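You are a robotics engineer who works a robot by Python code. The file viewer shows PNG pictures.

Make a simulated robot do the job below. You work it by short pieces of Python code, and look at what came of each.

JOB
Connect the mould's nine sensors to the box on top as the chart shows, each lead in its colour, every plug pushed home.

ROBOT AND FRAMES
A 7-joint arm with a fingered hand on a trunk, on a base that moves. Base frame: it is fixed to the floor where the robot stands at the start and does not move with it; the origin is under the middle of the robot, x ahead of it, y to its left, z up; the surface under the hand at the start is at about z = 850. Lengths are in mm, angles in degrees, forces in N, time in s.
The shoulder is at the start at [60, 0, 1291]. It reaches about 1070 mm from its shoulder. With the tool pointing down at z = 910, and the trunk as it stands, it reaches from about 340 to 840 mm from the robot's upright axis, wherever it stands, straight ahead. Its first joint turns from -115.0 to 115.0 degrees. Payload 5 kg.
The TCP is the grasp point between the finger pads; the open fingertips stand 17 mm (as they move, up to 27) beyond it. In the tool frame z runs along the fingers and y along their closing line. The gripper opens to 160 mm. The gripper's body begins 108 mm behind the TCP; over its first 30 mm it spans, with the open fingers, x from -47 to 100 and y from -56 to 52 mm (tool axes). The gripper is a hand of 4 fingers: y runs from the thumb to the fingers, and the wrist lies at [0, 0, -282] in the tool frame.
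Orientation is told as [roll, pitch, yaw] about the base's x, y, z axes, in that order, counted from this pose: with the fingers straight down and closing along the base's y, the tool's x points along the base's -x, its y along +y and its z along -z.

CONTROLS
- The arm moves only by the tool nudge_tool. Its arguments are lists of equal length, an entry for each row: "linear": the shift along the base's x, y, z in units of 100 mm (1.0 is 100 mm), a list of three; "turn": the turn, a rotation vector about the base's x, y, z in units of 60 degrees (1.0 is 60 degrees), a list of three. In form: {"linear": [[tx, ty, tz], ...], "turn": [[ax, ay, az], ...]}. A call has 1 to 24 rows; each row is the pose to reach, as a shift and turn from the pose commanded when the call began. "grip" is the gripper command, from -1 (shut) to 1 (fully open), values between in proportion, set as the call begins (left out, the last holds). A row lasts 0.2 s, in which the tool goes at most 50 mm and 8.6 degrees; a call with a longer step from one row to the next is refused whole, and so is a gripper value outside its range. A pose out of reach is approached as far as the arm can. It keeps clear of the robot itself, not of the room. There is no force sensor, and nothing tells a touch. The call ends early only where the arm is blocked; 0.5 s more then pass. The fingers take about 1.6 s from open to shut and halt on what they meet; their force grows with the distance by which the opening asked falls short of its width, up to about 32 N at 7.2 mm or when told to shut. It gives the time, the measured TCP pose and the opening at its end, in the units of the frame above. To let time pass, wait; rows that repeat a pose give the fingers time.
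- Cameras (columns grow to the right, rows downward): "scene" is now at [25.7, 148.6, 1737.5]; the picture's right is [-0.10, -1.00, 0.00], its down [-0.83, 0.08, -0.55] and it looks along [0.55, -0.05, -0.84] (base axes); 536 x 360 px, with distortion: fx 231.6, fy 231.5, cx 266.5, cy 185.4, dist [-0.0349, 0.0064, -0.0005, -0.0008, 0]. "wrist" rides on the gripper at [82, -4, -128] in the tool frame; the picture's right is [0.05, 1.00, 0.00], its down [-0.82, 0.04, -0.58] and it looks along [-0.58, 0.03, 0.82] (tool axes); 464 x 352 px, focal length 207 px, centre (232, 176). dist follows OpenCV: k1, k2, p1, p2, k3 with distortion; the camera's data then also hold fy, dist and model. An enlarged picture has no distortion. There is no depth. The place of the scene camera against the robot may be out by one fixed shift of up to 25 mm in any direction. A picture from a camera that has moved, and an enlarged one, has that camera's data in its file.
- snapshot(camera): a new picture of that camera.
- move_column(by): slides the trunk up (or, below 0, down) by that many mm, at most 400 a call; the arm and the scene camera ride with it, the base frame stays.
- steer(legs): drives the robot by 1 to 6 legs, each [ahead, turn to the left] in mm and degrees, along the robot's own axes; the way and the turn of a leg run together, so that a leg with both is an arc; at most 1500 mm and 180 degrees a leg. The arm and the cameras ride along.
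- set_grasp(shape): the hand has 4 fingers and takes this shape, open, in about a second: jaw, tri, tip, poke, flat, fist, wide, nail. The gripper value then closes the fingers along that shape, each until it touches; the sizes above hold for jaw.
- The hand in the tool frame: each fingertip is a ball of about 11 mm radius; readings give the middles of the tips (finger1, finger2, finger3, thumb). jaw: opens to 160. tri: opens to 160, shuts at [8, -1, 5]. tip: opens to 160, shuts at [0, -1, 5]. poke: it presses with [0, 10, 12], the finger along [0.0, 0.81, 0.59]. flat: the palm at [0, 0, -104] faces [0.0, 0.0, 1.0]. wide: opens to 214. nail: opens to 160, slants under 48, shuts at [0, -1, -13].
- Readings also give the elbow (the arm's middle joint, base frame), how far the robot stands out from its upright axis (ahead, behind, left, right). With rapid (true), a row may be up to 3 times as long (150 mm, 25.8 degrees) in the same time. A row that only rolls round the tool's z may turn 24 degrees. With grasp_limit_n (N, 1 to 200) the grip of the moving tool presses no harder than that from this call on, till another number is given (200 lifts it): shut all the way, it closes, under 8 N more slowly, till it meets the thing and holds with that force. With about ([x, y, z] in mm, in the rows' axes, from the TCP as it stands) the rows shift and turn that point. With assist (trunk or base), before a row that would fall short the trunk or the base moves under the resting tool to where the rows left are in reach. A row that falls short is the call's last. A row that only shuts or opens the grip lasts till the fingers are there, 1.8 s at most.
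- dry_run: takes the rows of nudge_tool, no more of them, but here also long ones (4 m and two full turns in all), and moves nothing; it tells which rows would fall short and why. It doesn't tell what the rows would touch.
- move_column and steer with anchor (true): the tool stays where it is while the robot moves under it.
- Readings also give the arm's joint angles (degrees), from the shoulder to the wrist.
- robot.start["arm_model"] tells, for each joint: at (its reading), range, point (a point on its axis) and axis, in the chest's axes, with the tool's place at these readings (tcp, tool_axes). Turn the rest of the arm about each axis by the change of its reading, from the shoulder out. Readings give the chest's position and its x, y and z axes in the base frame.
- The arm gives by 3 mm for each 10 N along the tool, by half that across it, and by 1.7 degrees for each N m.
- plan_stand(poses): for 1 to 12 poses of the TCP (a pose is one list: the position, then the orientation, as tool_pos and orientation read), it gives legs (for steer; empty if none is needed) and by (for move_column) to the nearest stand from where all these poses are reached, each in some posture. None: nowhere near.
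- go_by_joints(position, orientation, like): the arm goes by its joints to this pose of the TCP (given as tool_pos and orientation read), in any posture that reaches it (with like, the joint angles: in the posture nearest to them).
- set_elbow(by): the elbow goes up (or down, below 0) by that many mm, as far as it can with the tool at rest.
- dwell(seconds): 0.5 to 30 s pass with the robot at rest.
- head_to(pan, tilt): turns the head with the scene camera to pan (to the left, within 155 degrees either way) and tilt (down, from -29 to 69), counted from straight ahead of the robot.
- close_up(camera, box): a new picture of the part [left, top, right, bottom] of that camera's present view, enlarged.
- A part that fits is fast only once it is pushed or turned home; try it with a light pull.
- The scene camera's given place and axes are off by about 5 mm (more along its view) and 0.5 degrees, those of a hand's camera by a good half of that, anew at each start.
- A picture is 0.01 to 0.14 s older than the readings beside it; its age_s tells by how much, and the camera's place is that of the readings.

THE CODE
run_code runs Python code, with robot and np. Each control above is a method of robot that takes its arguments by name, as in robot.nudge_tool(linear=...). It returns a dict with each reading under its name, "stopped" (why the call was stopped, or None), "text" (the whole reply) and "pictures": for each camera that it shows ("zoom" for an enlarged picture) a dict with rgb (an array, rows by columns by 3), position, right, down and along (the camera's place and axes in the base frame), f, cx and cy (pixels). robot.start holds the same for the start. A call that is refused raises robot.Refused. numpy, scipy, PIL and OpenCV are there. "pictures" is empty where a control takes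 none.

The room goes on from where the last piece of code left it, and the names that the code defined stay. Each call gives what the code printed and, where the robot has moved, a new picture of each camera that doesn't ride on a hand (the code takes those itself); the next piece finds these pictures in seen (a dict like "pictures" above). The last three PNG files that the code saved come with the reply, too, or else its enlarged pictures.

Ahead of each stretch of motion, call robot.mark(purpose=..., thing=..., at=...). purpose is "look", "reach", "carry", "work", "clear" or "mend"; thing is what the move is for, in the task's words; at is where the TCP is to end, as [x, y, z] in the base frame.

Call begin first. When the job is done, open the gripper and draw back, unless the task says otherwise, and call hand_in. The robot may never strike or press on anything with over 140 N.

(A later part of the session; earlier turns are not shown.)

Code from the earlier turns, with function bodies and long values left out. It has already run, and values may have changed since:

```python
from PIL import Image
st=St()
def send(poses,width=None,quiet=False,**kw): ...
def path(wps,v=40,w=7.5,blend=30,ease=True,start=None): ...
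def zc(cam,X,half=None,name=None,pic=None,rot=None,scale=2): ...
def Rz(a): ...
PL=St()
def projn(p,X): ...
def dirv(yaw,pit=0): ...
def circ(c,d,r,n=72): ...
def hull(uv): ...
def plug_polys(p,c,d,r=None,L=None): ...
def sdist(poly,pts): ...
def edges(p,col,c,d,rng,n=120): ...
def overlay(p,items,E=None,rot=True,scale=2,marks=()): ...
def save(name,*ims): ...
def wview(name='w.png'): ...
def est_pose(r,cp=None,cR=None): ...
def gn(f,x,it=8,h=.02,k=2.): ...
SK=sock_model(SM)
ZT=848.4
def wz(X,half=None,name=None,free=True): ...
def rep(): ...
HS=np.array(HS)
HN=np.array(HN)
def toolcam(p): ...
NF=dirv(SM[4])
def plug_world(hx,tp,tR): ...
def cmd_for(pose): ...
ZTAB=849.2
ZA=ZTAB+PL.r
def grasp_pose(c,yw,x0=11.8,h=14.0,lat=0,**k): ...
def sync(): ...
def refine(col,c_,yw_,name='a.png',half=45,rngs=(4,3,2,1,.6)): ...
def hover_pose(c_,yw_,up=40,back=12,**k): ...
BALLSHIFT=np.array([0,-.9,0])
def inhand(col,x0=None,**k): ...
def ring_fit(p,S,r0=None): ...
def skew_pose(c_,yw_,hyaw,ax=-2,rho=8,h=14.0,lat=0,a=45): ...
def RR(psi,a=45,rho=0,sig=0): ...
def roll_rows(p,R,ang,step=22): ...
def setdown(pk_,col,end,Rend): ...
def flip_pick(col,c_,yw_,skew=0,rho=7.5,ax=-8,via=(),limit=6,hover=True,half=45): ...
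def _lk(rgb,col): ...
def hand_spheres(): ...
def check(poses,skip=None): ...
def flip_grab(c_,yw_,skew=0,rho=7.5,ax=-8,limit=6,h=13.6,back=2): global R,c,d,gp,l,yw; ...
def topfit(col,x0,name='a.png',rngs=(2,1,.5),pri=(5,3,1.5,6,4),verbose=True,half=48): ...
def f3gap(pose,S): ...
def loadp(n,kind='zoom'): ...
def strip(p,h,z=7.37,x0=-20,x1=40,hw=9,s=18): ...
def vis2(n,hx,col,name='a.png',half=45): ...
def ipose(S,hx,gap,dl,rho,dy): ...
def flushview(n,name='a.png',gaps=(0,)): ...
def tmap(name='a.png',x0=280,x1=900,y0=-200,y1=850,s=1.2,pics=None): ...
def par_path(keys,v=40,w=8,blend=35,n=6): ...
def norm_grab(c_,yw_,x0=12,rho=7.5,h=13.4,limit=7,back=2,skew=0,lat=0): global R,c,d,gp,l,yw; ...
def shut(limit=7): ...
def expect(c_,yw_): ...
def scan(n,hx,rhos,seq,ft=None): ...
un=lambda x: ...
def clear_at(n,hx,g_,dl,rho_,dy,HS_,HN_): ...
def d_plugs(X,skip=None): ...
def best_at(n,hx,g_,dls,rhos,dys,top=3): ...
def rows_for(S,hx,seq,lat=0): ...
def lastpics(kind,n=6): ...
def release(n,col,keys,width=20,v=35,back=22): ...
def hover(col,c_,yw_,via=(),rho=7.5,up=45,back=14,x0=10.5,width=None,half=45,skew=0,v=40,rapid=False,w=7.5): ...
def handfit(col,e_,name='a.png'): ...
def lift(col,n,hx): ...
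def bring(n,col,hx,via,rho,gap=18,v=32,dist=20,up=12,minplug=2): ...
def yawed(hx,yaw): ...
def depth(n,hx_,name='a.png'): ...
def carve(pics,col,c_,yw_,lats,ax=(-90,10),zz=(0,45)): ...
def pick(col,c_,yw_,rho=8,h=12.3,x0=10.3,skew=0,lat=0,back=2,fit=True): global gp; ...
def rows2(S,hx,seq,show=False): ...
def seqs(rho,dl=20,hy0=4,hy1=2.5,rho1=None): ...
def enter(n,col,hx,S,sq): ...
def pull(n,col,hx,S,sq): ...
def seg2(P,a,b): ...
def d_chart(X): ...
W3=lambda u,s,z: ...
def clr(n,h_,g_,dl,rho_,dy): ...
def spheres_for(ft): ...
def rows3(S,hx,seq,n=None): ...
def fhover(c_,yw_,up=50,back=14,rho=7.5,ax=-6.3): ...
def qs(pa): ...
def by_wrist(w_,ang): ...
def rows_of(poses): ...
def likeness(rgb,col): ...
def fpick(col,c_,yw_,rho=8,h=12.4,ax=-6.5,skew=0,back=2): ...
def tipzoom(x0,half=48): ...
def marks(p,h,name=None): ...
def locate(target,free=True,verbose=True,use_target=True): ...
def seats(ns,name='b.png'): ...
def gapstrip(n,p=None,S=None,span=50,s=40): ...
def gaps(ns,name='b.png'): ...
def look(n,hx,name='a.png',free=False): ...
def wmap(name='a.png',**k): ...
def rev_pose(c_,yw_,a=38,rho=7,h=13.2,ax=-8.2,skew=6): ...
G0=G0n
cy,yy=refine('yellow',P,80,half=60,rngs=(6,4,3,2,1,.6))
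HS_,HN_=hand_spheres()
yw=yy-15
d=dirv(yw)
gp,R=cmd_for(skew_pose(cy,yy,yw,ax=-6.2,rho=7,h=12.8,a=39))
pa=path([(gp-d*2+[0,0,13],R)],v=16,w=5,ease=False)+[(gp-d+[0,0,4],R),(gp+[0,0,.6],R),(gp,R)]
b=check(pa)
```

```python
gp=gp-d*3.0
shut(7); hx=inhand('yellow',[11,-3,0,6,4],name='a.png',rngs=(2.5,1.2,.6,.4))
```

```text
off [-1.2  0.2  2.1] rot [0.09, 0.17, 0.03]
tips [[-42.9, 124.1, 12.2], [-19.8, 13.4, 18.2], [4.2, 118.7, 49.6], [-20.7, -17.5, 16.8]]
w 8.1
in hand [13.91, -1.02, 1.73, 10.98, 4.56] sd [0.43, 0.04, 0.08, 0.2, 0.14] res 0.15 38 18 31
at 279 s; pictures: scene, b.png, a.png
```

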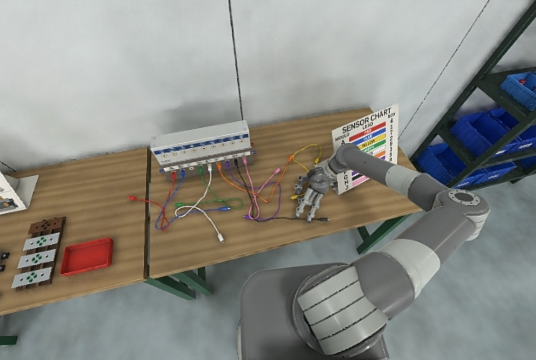

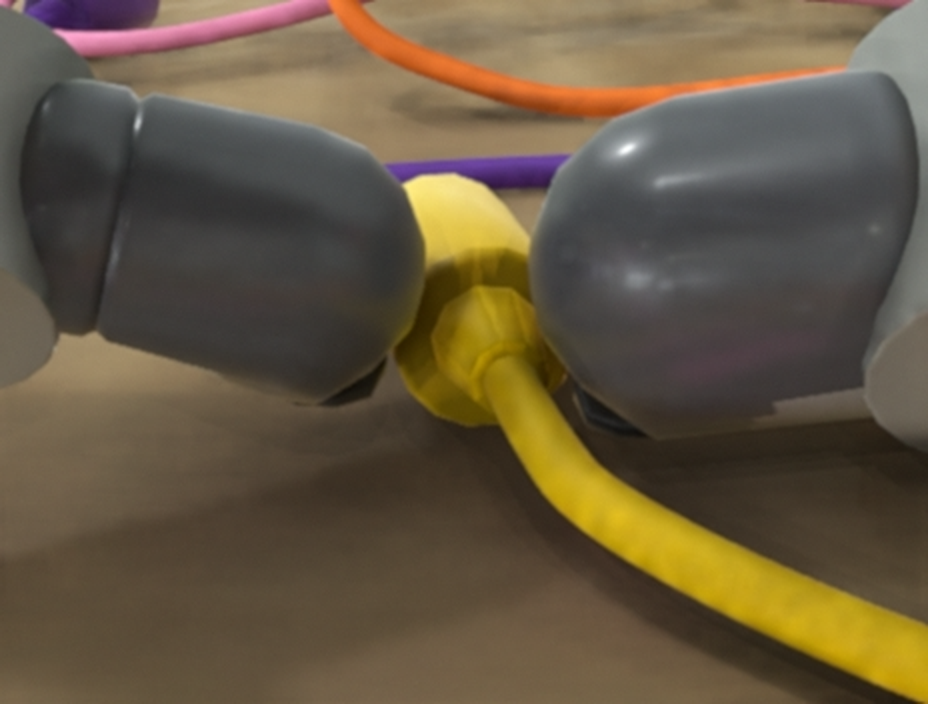

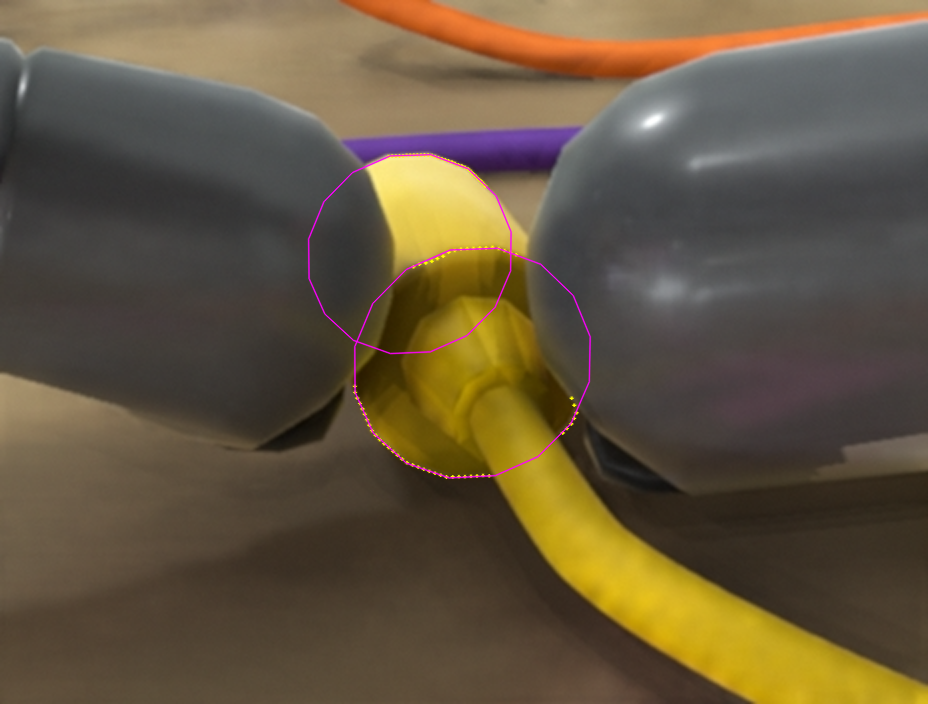

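```python
for P_ in((533,-38),(520,-15),(505,-15),(510,-5),(495,-10),(545,-10)):
    out=[]
    for hd in(80,90,100):
        p_,R_=grasp_pose(np.array(P_+(ZA,)),hd,x0=10.5,gam=0,rho=8,h=12.3); X=p_+HS_[:,:3]@R_.T; dd=d_chart(X)-HS_[:,3]; out.append('%d: %.0f %s'%(hd,dd.min(),HN_[dd.argmin()]))
    print(P_,out)
```

```text
(533, -38) ['80: 17 palm', '90: 0 wrist', '100: -25 wrist']
(520, -15) ['80: 42 wrist', '90: 16 wrist', '100: -9 wrist']
(505, -15) ['80: 52 palm', '90: 29 wrist', '100: 4 wrist']
(510, -5) ['80: 53 wrist', '90: 28 wrist', '100: 0 wrist']
(495, -10) ['80: 62 palm', '90: 39 wrist', '100: 13 wrist']
(545, -10) ['80: 22 wrist', '90: -3 wrist', '100: -31 wrist']
at 279 s; pictures: none, as the robot has not moved
```

```python
P=np.array([500,-15,ZA]); robot.mark(purpose='mend',thing='yellow plug, gripped aslant',at=[500,-27,858])
q1=cmd_for(grasp_pose(P,80,x0=13.9,gam=0,rho=8,h=14.5))
pa=path([(st.p+[-6,5,5],st.R),(q1[0]+[4,-3,4],q1[1]),q1],v=16,w=5,blend=8); b=check(pa); assert b['ok'] and b['chart'][0]>5
send(pa,quiet=True); send([(st.p,st.R)],width=13,quiet=True)
yw=80; d=dirv(yw); l=dirv(yw+90); c=np.r_[P[:2],ZT]; rep()
x=handfit('yellow',np.array([13.9,-1,-1,11,0])); print(st.last['width'])
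```

```text
clearance {'table': (0.6, 'f1', 0), 'mould': (227.0, 'th', 0), 'chart': (9.8, 'wrist', 0), 'plugs': (239.9, 'th', 0)} rows 5 | every row is in reach
off [ 0.8 -0.2  2.8] rot [0.7, 0.17, 0.03]
tips [[-36.0, 116.7, 9.5], [-21.3, 18.3, 22.5], [9.8, 97.3, 46.1], [-22.0, -18.7, 18.2]]
before closing: expected [13.9 -1.  -1.  11.   0. ] seen [17.8 -0.8 -4.  11.9 -0.1] 0.72 26
13.0
at 281 s; pictures: scene, a.png
```

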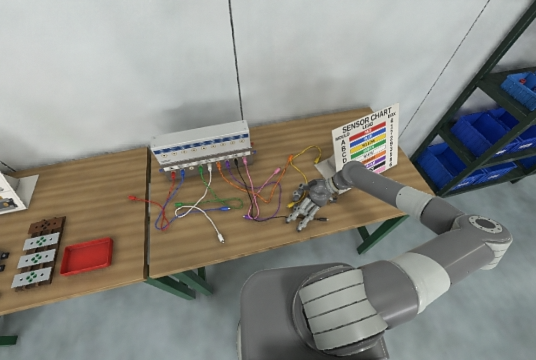

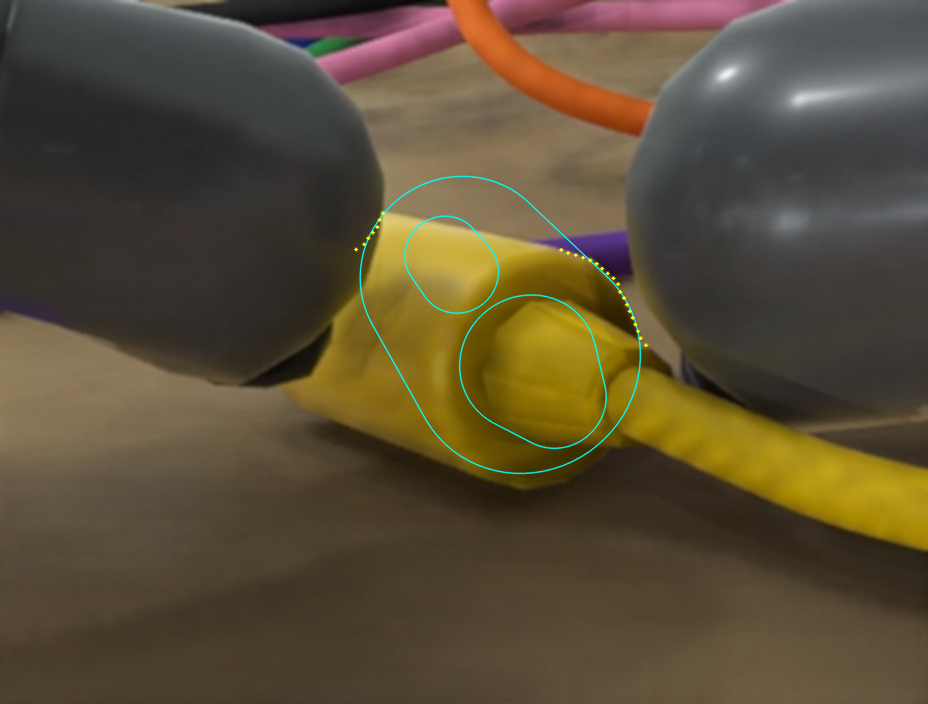

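```python
p=toolcam(zc('wrist',st.p+d*5,half=70)); save('b.png',overlay(p,[])); wview()
ft=[np.array(t)+BALLSHIFT for t in st.last['fingertips']]
def maskfit(p,col,x0,pri,rngs=(3,2,1,.6)):
    x=np.array(x0,float)
    for rg in rngs:
        c_,d_=x[:3],dirv(x[3],x[4]); E=edges(p,col,c_,d_,max(2,rg*p['f']/((c_-p['position'])@p['along'])),n=200)
        for Xb,rad in((G0@ft[1],11.6),(G0@ft[3],13.2),(G0@(ft[1]+[0,-5,11]),4),(G0@(ft[3]+[0,6,14]),4)):
            vv=Xb-p['position']; vv/=np.linalg.norm(vv); E=E[sdist(hull(projn(p,circ(Xb,vv,rad))),E)>0]
        x,sd,rs_=gn(lambda x:np.r_[sdist(plug_polys(p,x[:3],dirv(x[3],x[4]))[0],E)/max(1,rg*1.5),(x-x0)/pri],x,it=6,h=.03,k=.5)
    return x,E
tp,tR=est_pose(st.last); Rw=tR@G0.T
best=None
for y_ in(30,38,45):
    c_=np.array([3,-5,-2.5])+dirv(y_)*13.8; x,E=maskfit(p,'yellow',np.r_[c_,y_,-y_*.14],np.array([5,5,3,10,2.])); 
    e=np.median(np.abs(sdist(plug_polys(p,x[:3],dirv(x[3],x[4]))[0],E))); print(x,len(E),e)
    if best is None or e/len(E)<best[0]: best=(e/len(E),x,E)
_,x,E=best; save('a.png',overlay(p,[(x[:3],dirv(x[3],x[4]))],E)); cy=tp+Rw@x[:3]; dd=Rw@dirv(x[3],x[4]); yy=np.degrees(np.arctan2(dd[1],dd[0])); print(cy,yy,dd[2])
```

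```text
[ 8.2  2.3 -3.7 28.6 -5.1] 113 0.21408649921431264
[ 8.1  2.3 -3.7 28.5 -5.1] 113 0.20783470562739143
[ 8.1  2.3 -3.7 28.5 -5.1] 113 0.20668121907367043
[492.6 -18.2 857. ] 108.9583101545277 -0.018586229586603657
at 281 s; pictures: b.png, w.png, a.png
```

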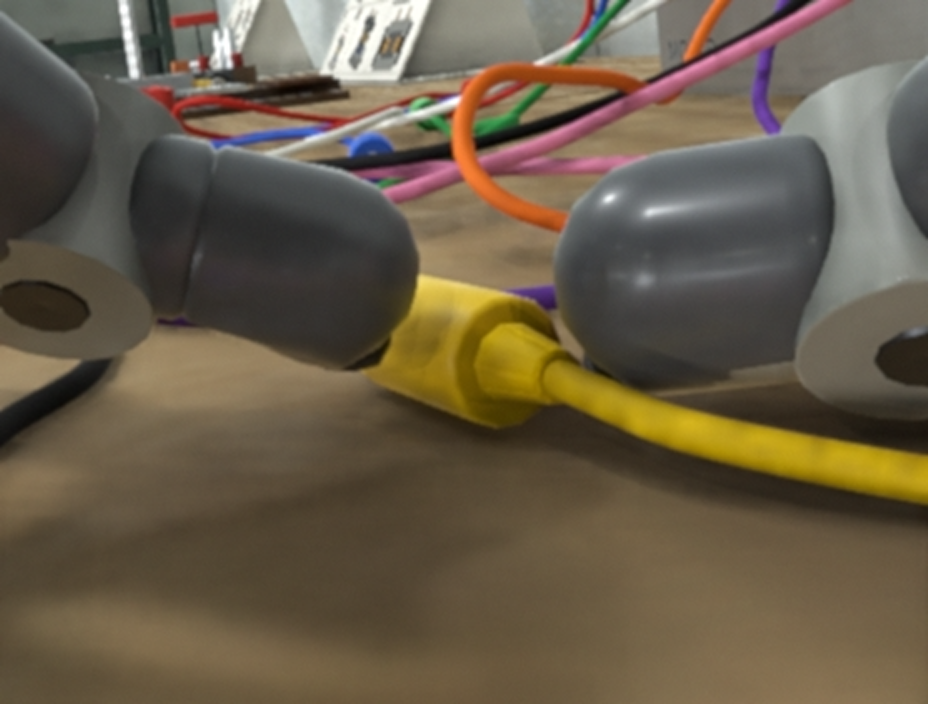

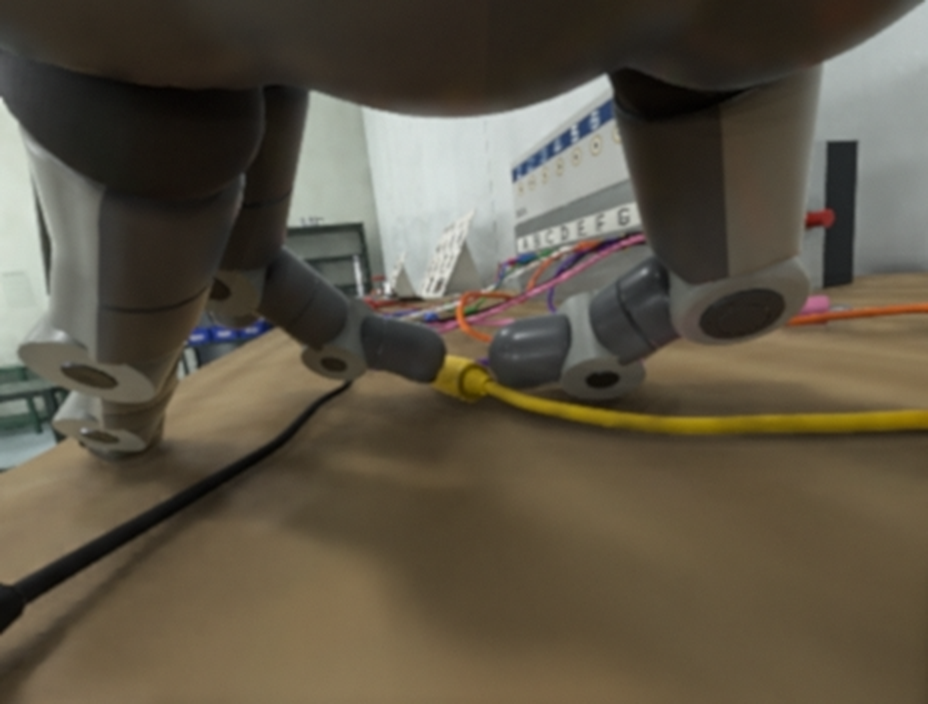

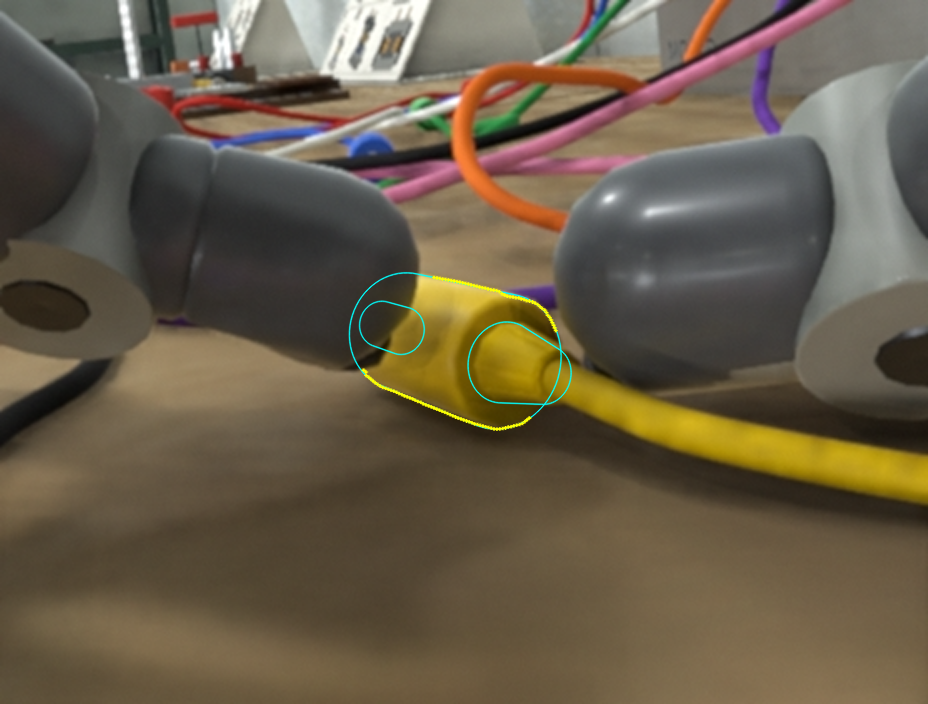

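```python
cy=np.r_[cy[:2],ZA]
hp_=cmd_for(hover_pose(cy,100,up=14,back=2,x0=10,gam=0,rho=8))
pa=path([(st.p+[0,0,9],st.R),hp_],v=12,w=6,blend=5); b=check(pa+[cmd_for(grasp_pose(cy,101,x0=10,gam=0,rho=8,h=12.3))])
if b['chart'][0]>4 and b['ok']:
    send(pa,width=22,quiet=True); cy,yy=refine('yellow',cy,yy,half=50); print(st.last['fingertips'])
```

```text
clearance {'table': (-7.7, 'f1', 6), 'mould': (227.4, 'th', 6), 'chart': (8.3, 'arm', 6), 'plugs': (229.1, 'th', 6)} rows 7 | every row is in reach
yellow at [492.6 -17.7 856.6] 111.1 moved [ 0.5 -0.2  0. ] res 0.59 100 | free [ 2.4 -0.3 -0.8] 111.7 0.22
[[29.8, 124.4, -14.7], [-0.2, 20.4, -12.2], [-30.0, 125.5, -14.3], [-0.2, -24.4, -12.9]]
at 283 s; pictures: scene, a.png
```

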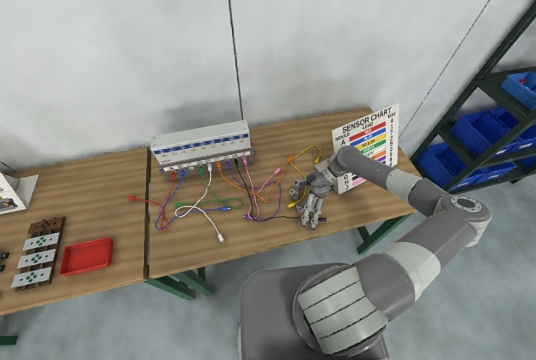

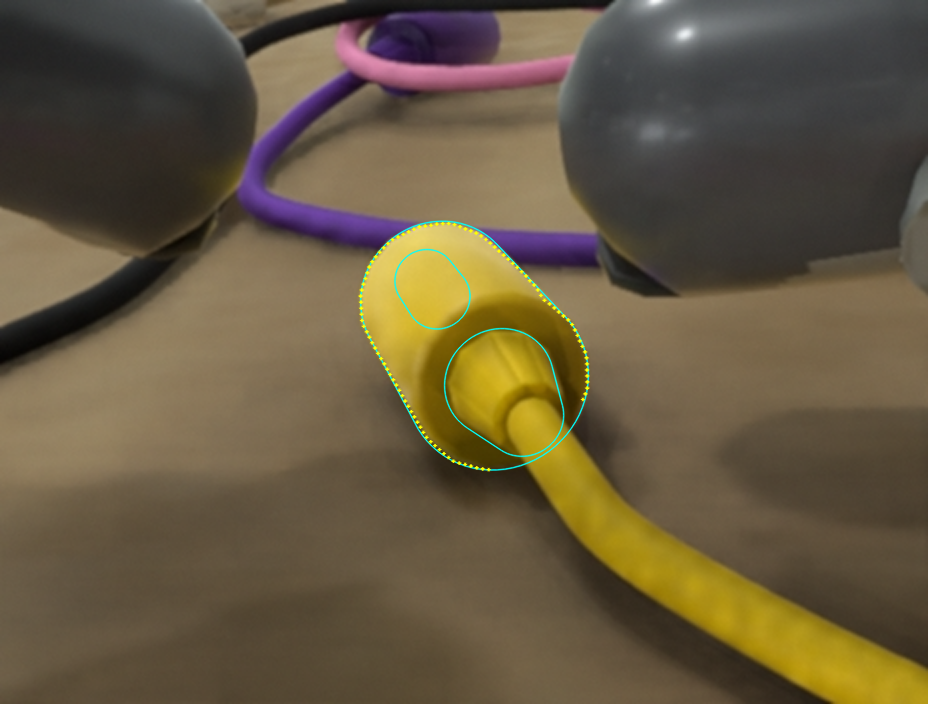

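```python
cy=cy+dirv(yy)*1.0
hx=pick('yellow',cy,yy+.3,rho=7.8,skew=-9.5,h=12.6,x0=9.6,lat=-1)
```

```text
clearance {'table': (1.0, 'th', 3), 'mould': (222.9, 'th', 3), 'chart': (5.1, 'arm', 3), 'plugs': (224.9, 'th', 2)} rows 4 | every row is in reach
off [-0.4 -0.9  1.9] rot [-0.17, -0.0, -0.11]
tips [[-20.2, 131.4, 15.5], [-15.2, 23.4, 20.8], [21.0, 119.8, 57.3], [-24.5, -19.7, 16.4]]
before closing: expected [10.4 -1.6 -1.   9.5 -1.3] seen [11.5 -2.4 -0.4 10.  -1.3] 0.25 87
off [0.1 0.6 2.2] rot [0.7, 0.07, -0.01]
tips [[-15.9, 124.4, 10.5], [-14.8, 17.4, 19.3], [29.4, 97.5, 43.5], [-22.0, -12.8, 16.5]]
w 6.3
in hand [11.62, -1.46, -0.41, 9.03, -0.93] sd [0.43, 0.06, 0.09, 0.29, 0.13] res 0.15 40 18 21
at 286 s; pictures: scene, a.png, b.png, c.png
```

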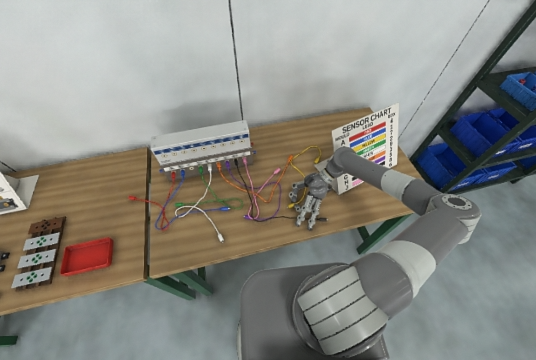

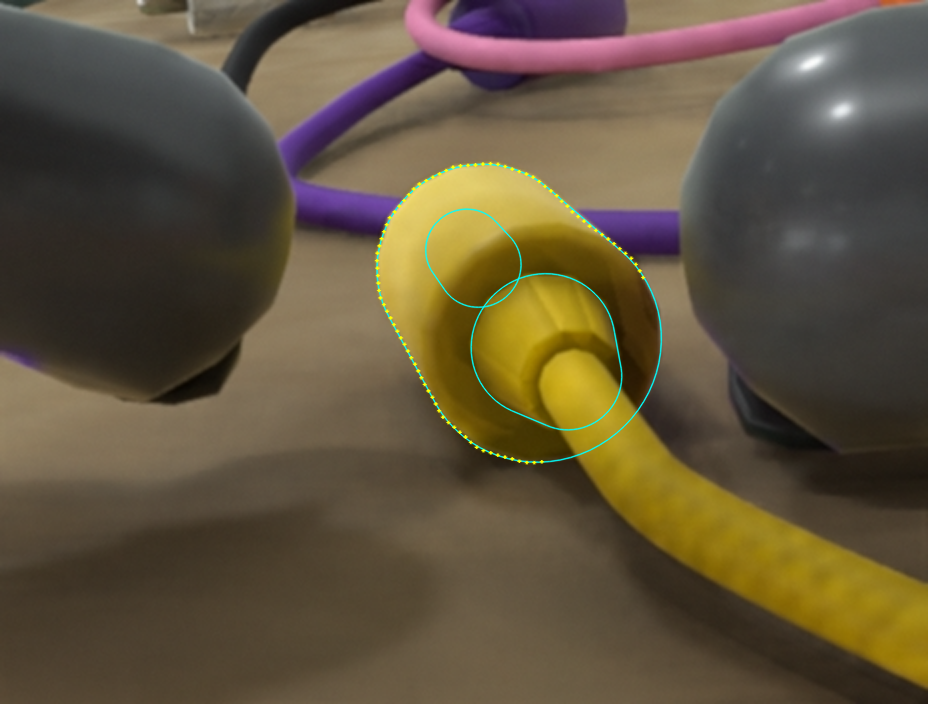

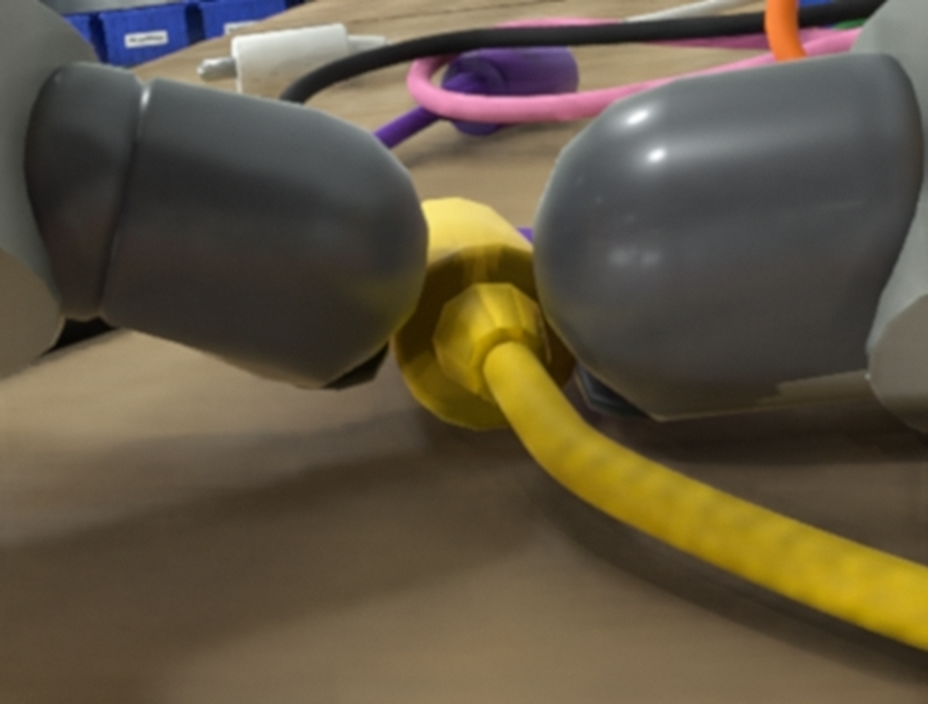

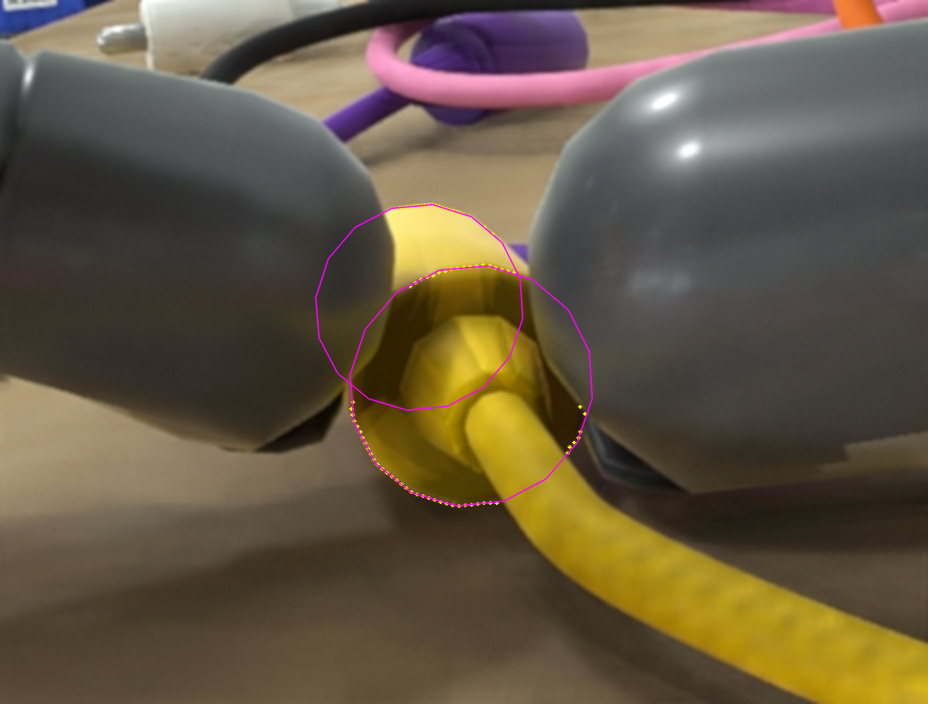

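```python
robot.mark(purpose='carry',thing='yellow plug to socket C',at=list(map(float,SK['C']-NF*35)))
R2=Rz(-5)@R
send([(gp+[-1,1,7],R),(gp+[-2,3,12],R),(gp+[-2,6,16],Rz(-2)@R),(gp+[-2,10,20],R2)],width=0,grasp_limit_n=200,quiet=True); print('w',st.last['width'],st.last['fingertips'])
hx=inhand('yellow',hx)
```

```text
w 2.6 [[29.9, 102.3, 2.2], [-0.3, 12.3, -10.8], [-30.3, 91.7, 4.1], [-0.1, -17.9, -12.1]]
in hand [13.95, -1.22, -1.53, 10.93, -1.23] sd [0.5, 0.06, 0.11, 0.26, 0.16] res 0.19 38 16 23
at 287 s; pictures: scene, a.png
```

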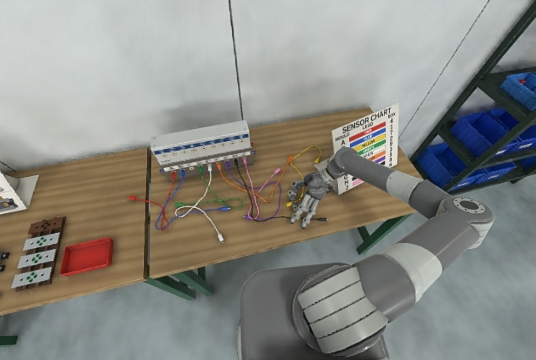

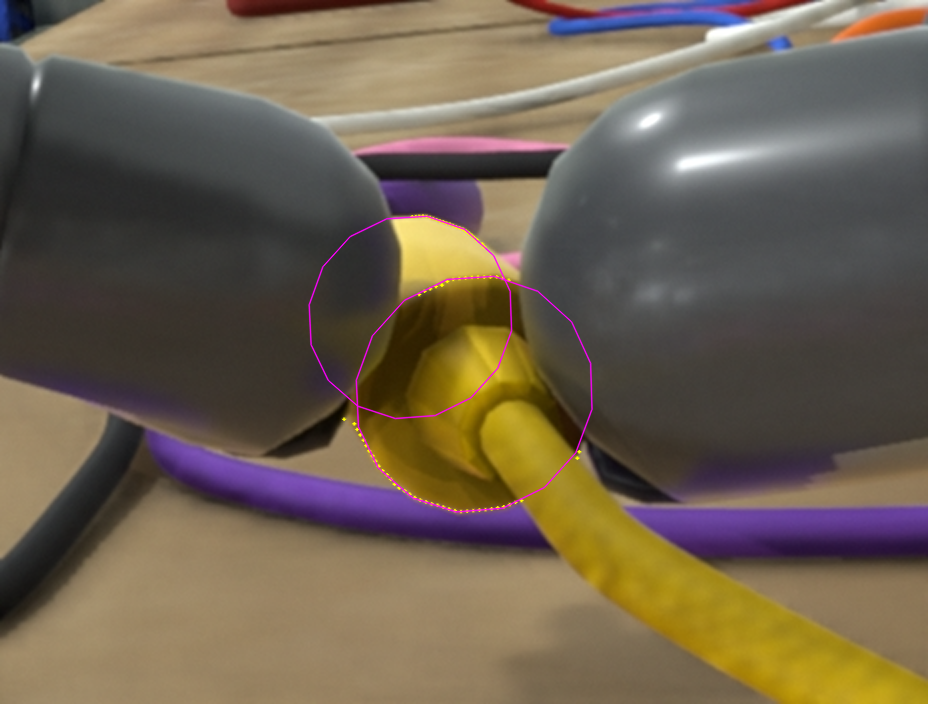

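```python
tmap('a.png',x0=300,x1=950,y0=-350,y1=330,s=1.6)
P=np.array([375,95,ZA]); tp,tR=est_pose(st.last,st.p,st.R)
def place_pose(P,hd,hx,rho=10,up=1.5):
    R_=RR(hd,45,rho,0); return np.r_[P[:2],ZA+up]-R_@G0.T@hx[:3],R_
q1=place_pose(P,98,hx)
pa=path([((462,10,905),RR(97,45,9,0)),((400,62,900),RR(98,45,10,0)),(q1[0]+[3,-5,16],q1[1])],v=30,w=6,blend=20)+[(q1[0]+[0,-1,6],q1[1]),q1]; b=check(pa+[hover_pose(P,115,up=15,gam=0,rho=8),grasp_pose(P,115,gam=0,rho=8)])
```

```text
clearance {'table': (-9.7, 'f1', 10), 'mould': (226.6, 'th', 0), 'chart': (34.6, 'arm', 0), 'plugs': (219.9, 'th', 2)} rows 11 | every row is in reach
at 287 s; pictures: scene, a.png
```

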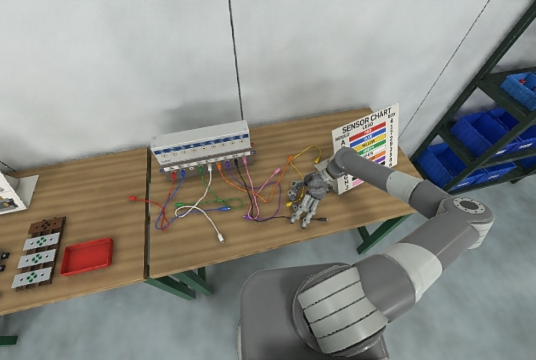

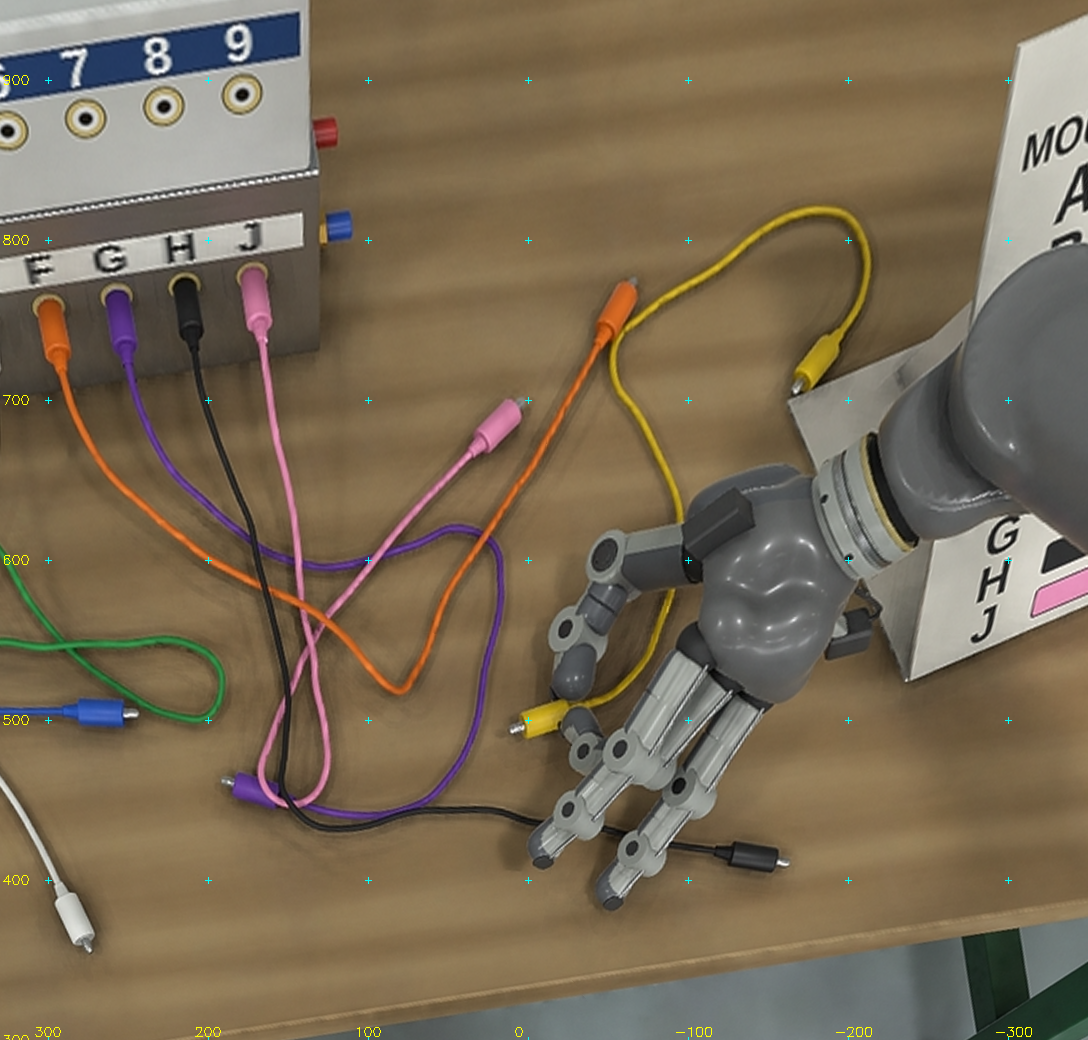

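```python
names=['send','path','par_path','check','place_pose','hover','refine','pick','shut','lift','inhand','handfit','expect']
names=['norm_grab','grasp_pose','hover_pose','RR','bring','seqs','rows2','rows3','enter','vis','vis2','look','depth','pull','release','ipose','clr','best_at','yawed','tilted','f3gap','scan']
names=['locate','gaps','tmap','wmap','wview','fpick','fhover','flip_pose','topfit','est_pose','cmd_for','sync','rep','hand_spheres','d_plugs','d_mould','from_clicks','qs','by_wrist','wz','zc','fit_table','fit_free']
tmap('a.png',280,860,-300,760,1.1)
wview('w.png')
p=robot.snapshot(camera='scene')['pictures']['scene']; Image.fromarray(p['rgb']).resize((1072,720),Image.LANCZOS).save('b.png')
print(st.p,st.last['joint angles'],len(pa),pa[-1][0],hx)
```

```text
(name='a.png', x0=280, x1=900, y0=-200, y1=850, s=1.2, pics=None)
[489.8 -16.5 875.6] [72.4, 95.8, 65.3, 98.7, 151.1, -74.9, 24.5] 9 [376.   81.1 859.8] [14.  -1.2 -1.5 10.9 -1.2]
at 287 s; pictures: a.png, w.png, b.png
```

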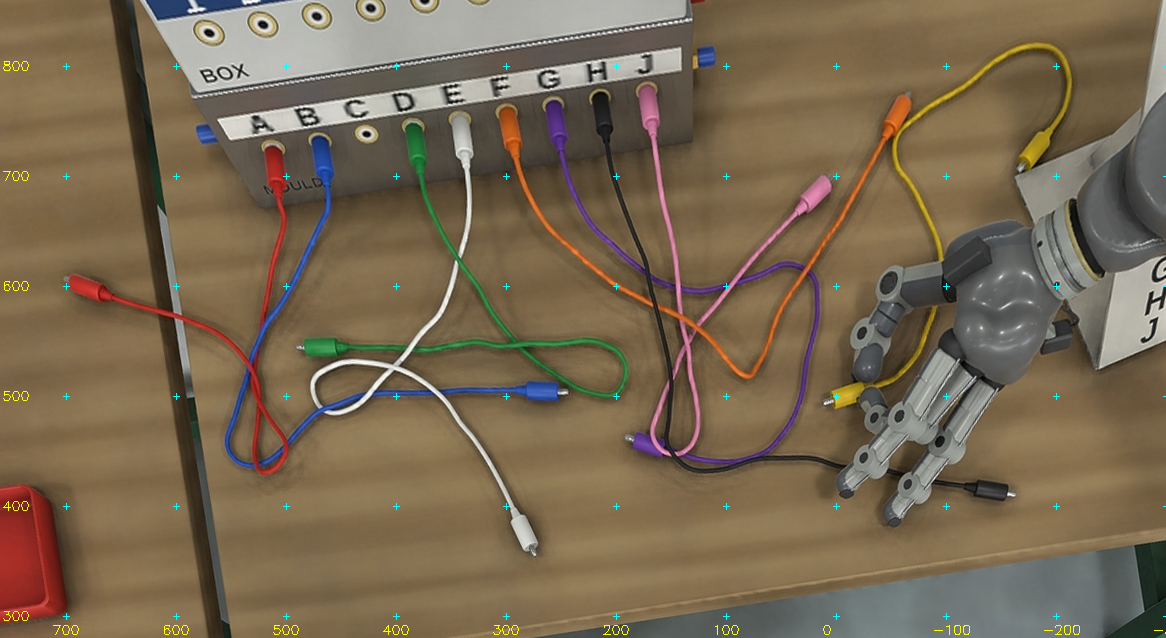

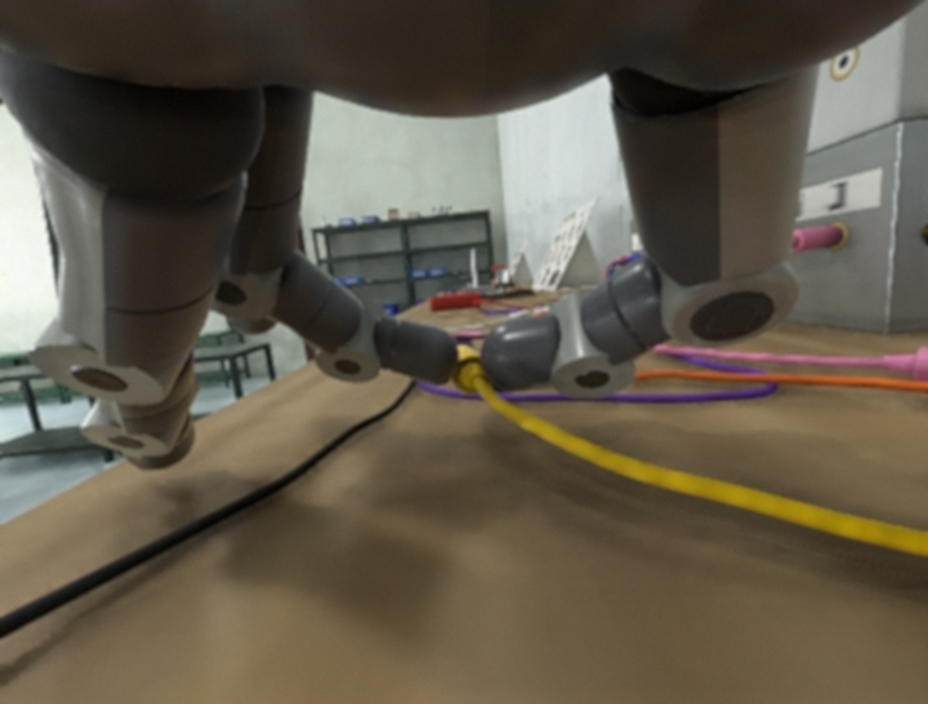

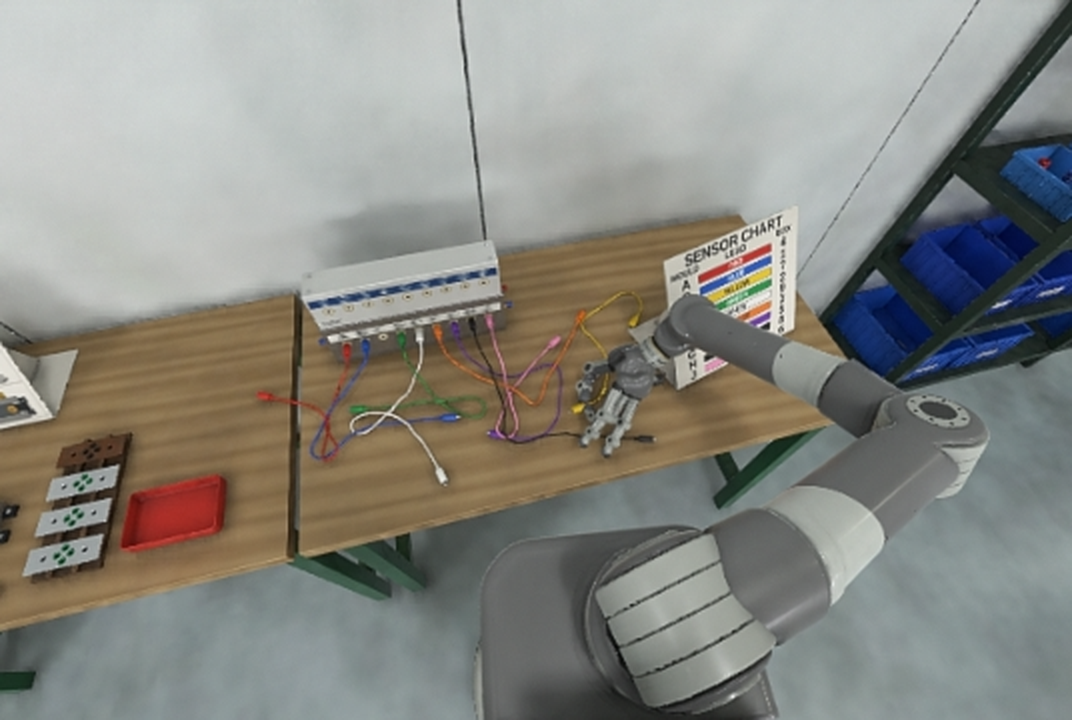

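```python
print([np.round(p,0).tolist() for p,_ in pa])
b=check(pa); assert b['ok'] and b['chart'][0]>5
print(qs(pa)[-1])
robot.mark(purpose='mend',thing='yellow plug, set down to pinch it square',at=list(map(float,pa[-1][0])))
r=send(pa,quiet=True); print(r['width'],r['fingertips'],r['joint angles'])
h2=inhand('yellow',hx); sync()
tip,d_=plug_world(h2,st.tp,st.tR); print('plug centre',tip-d_*(PL.L/2+PL.pin),np.degrees(np.arctan2(d_[1],d_[0])),np.degrees(np.arcsin(d_[2])))
wview()
```

```text
[[482.0, -9.0, 884.0], [466.0, 6.0, 899.0], [447.0, 23.0, 904.0], [426.0, 40.0, 902.0], [405.0, 58.0, 899.0], [387.0, 71.0, 885.0], [379.0, 76.0, 876.0], [376.0, 80.0, 866.0], [376.0, 81.0, 860.0]]
clearance {'table': (-4.0, 'f1', 8), 'mould': (226.6, 'th', 0), 'chart': (34.6, 'arm', 0), 'plugs': (219.9, 'th', 2)} rows 9 | every row is in reach
[ 75.3  95.2  57.2 120.  134.9 -57.6  32.9]
3.4 [[30.1, 94.4, 4.9], [-0.3, 12.3, -10.8], [-29.4, 94.5, 5.8], [-0.1, -18.4, -13.5]] [75.5, 95.8, 57.4, 120.0, 134.3, -57.9, 33.2]
in hand [12.78, -1.51, -1.55, 9.4, -2.57] sd [0.42, 0.05, 0.09, 0.24, 0.14] res 0.17 42 19 25
plug centre [375.   94.1 858.4] 107.72999300047913 -0.9153967211762368
at 289 s; pictures: scene, a.png, w.png
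```

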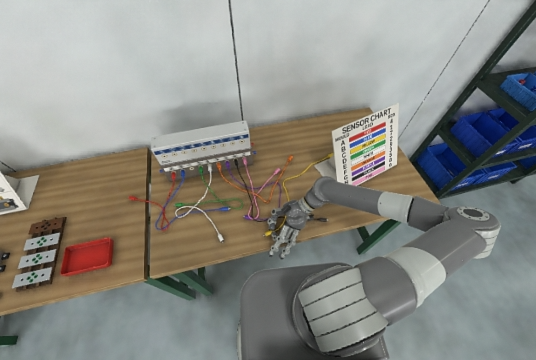

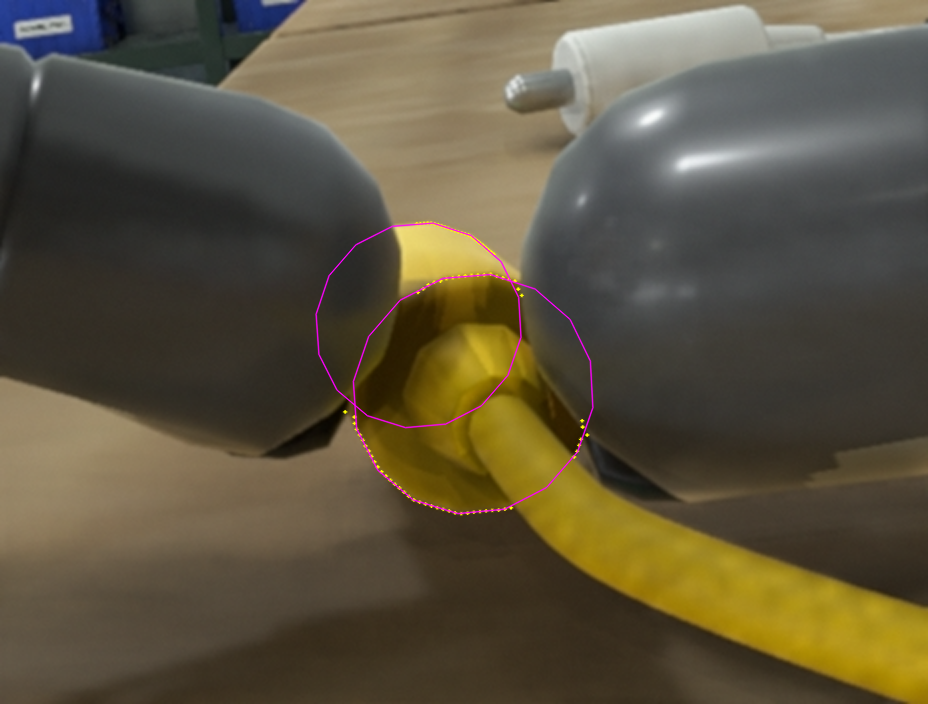

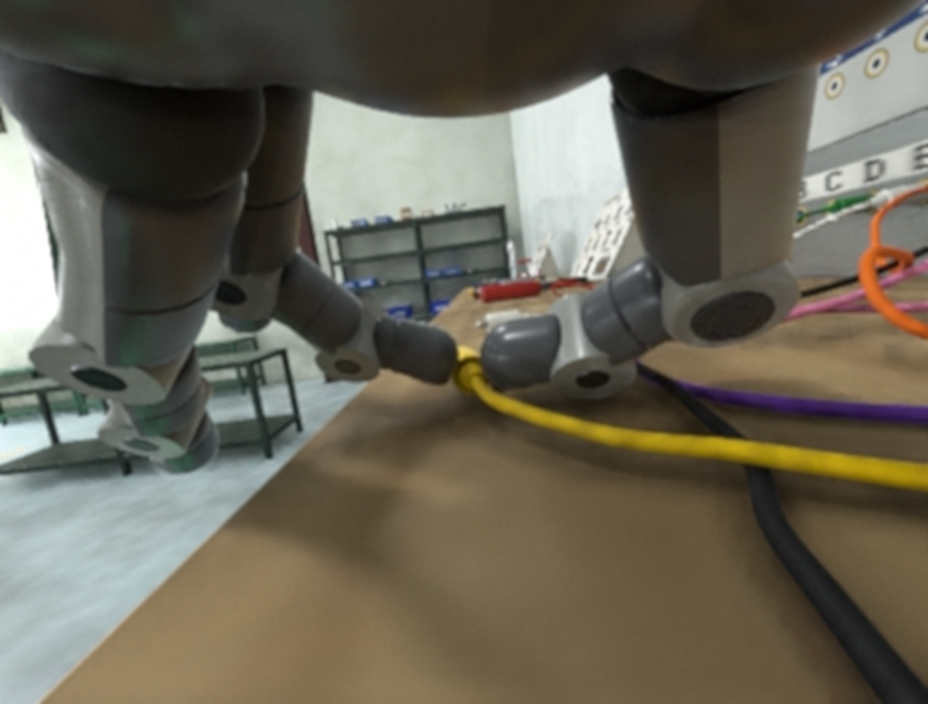

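```python
print(ZA,ZT,ZTAB)
p0,Rk=st.p.copy(),st.R.copy()
r=send([(p0+[0,0,-1],Rk),(p0+[0,0,-1],Rk),(p0+[0,0,2],Rk),(p0+[0,0,9]-dirv(98)*4,Rk),(p0+[0,0,16]-dirv(98)*8,Rk)],width=22,quiet=True); print(r['width'],r['joint angles'])
p=wz(np.array([375,94,ZA]),half=60,name='b.png'); wview()
tmap('c.png',280,860,-300,460,1.3)
```

```text
856.57 848.4 849.2
22.3 [76.4, 94.0, 58.7, 120.8, 136.6, -59.1, 33.1]
at 291 s; pictures: scene, b.png, w.png, c.png
```

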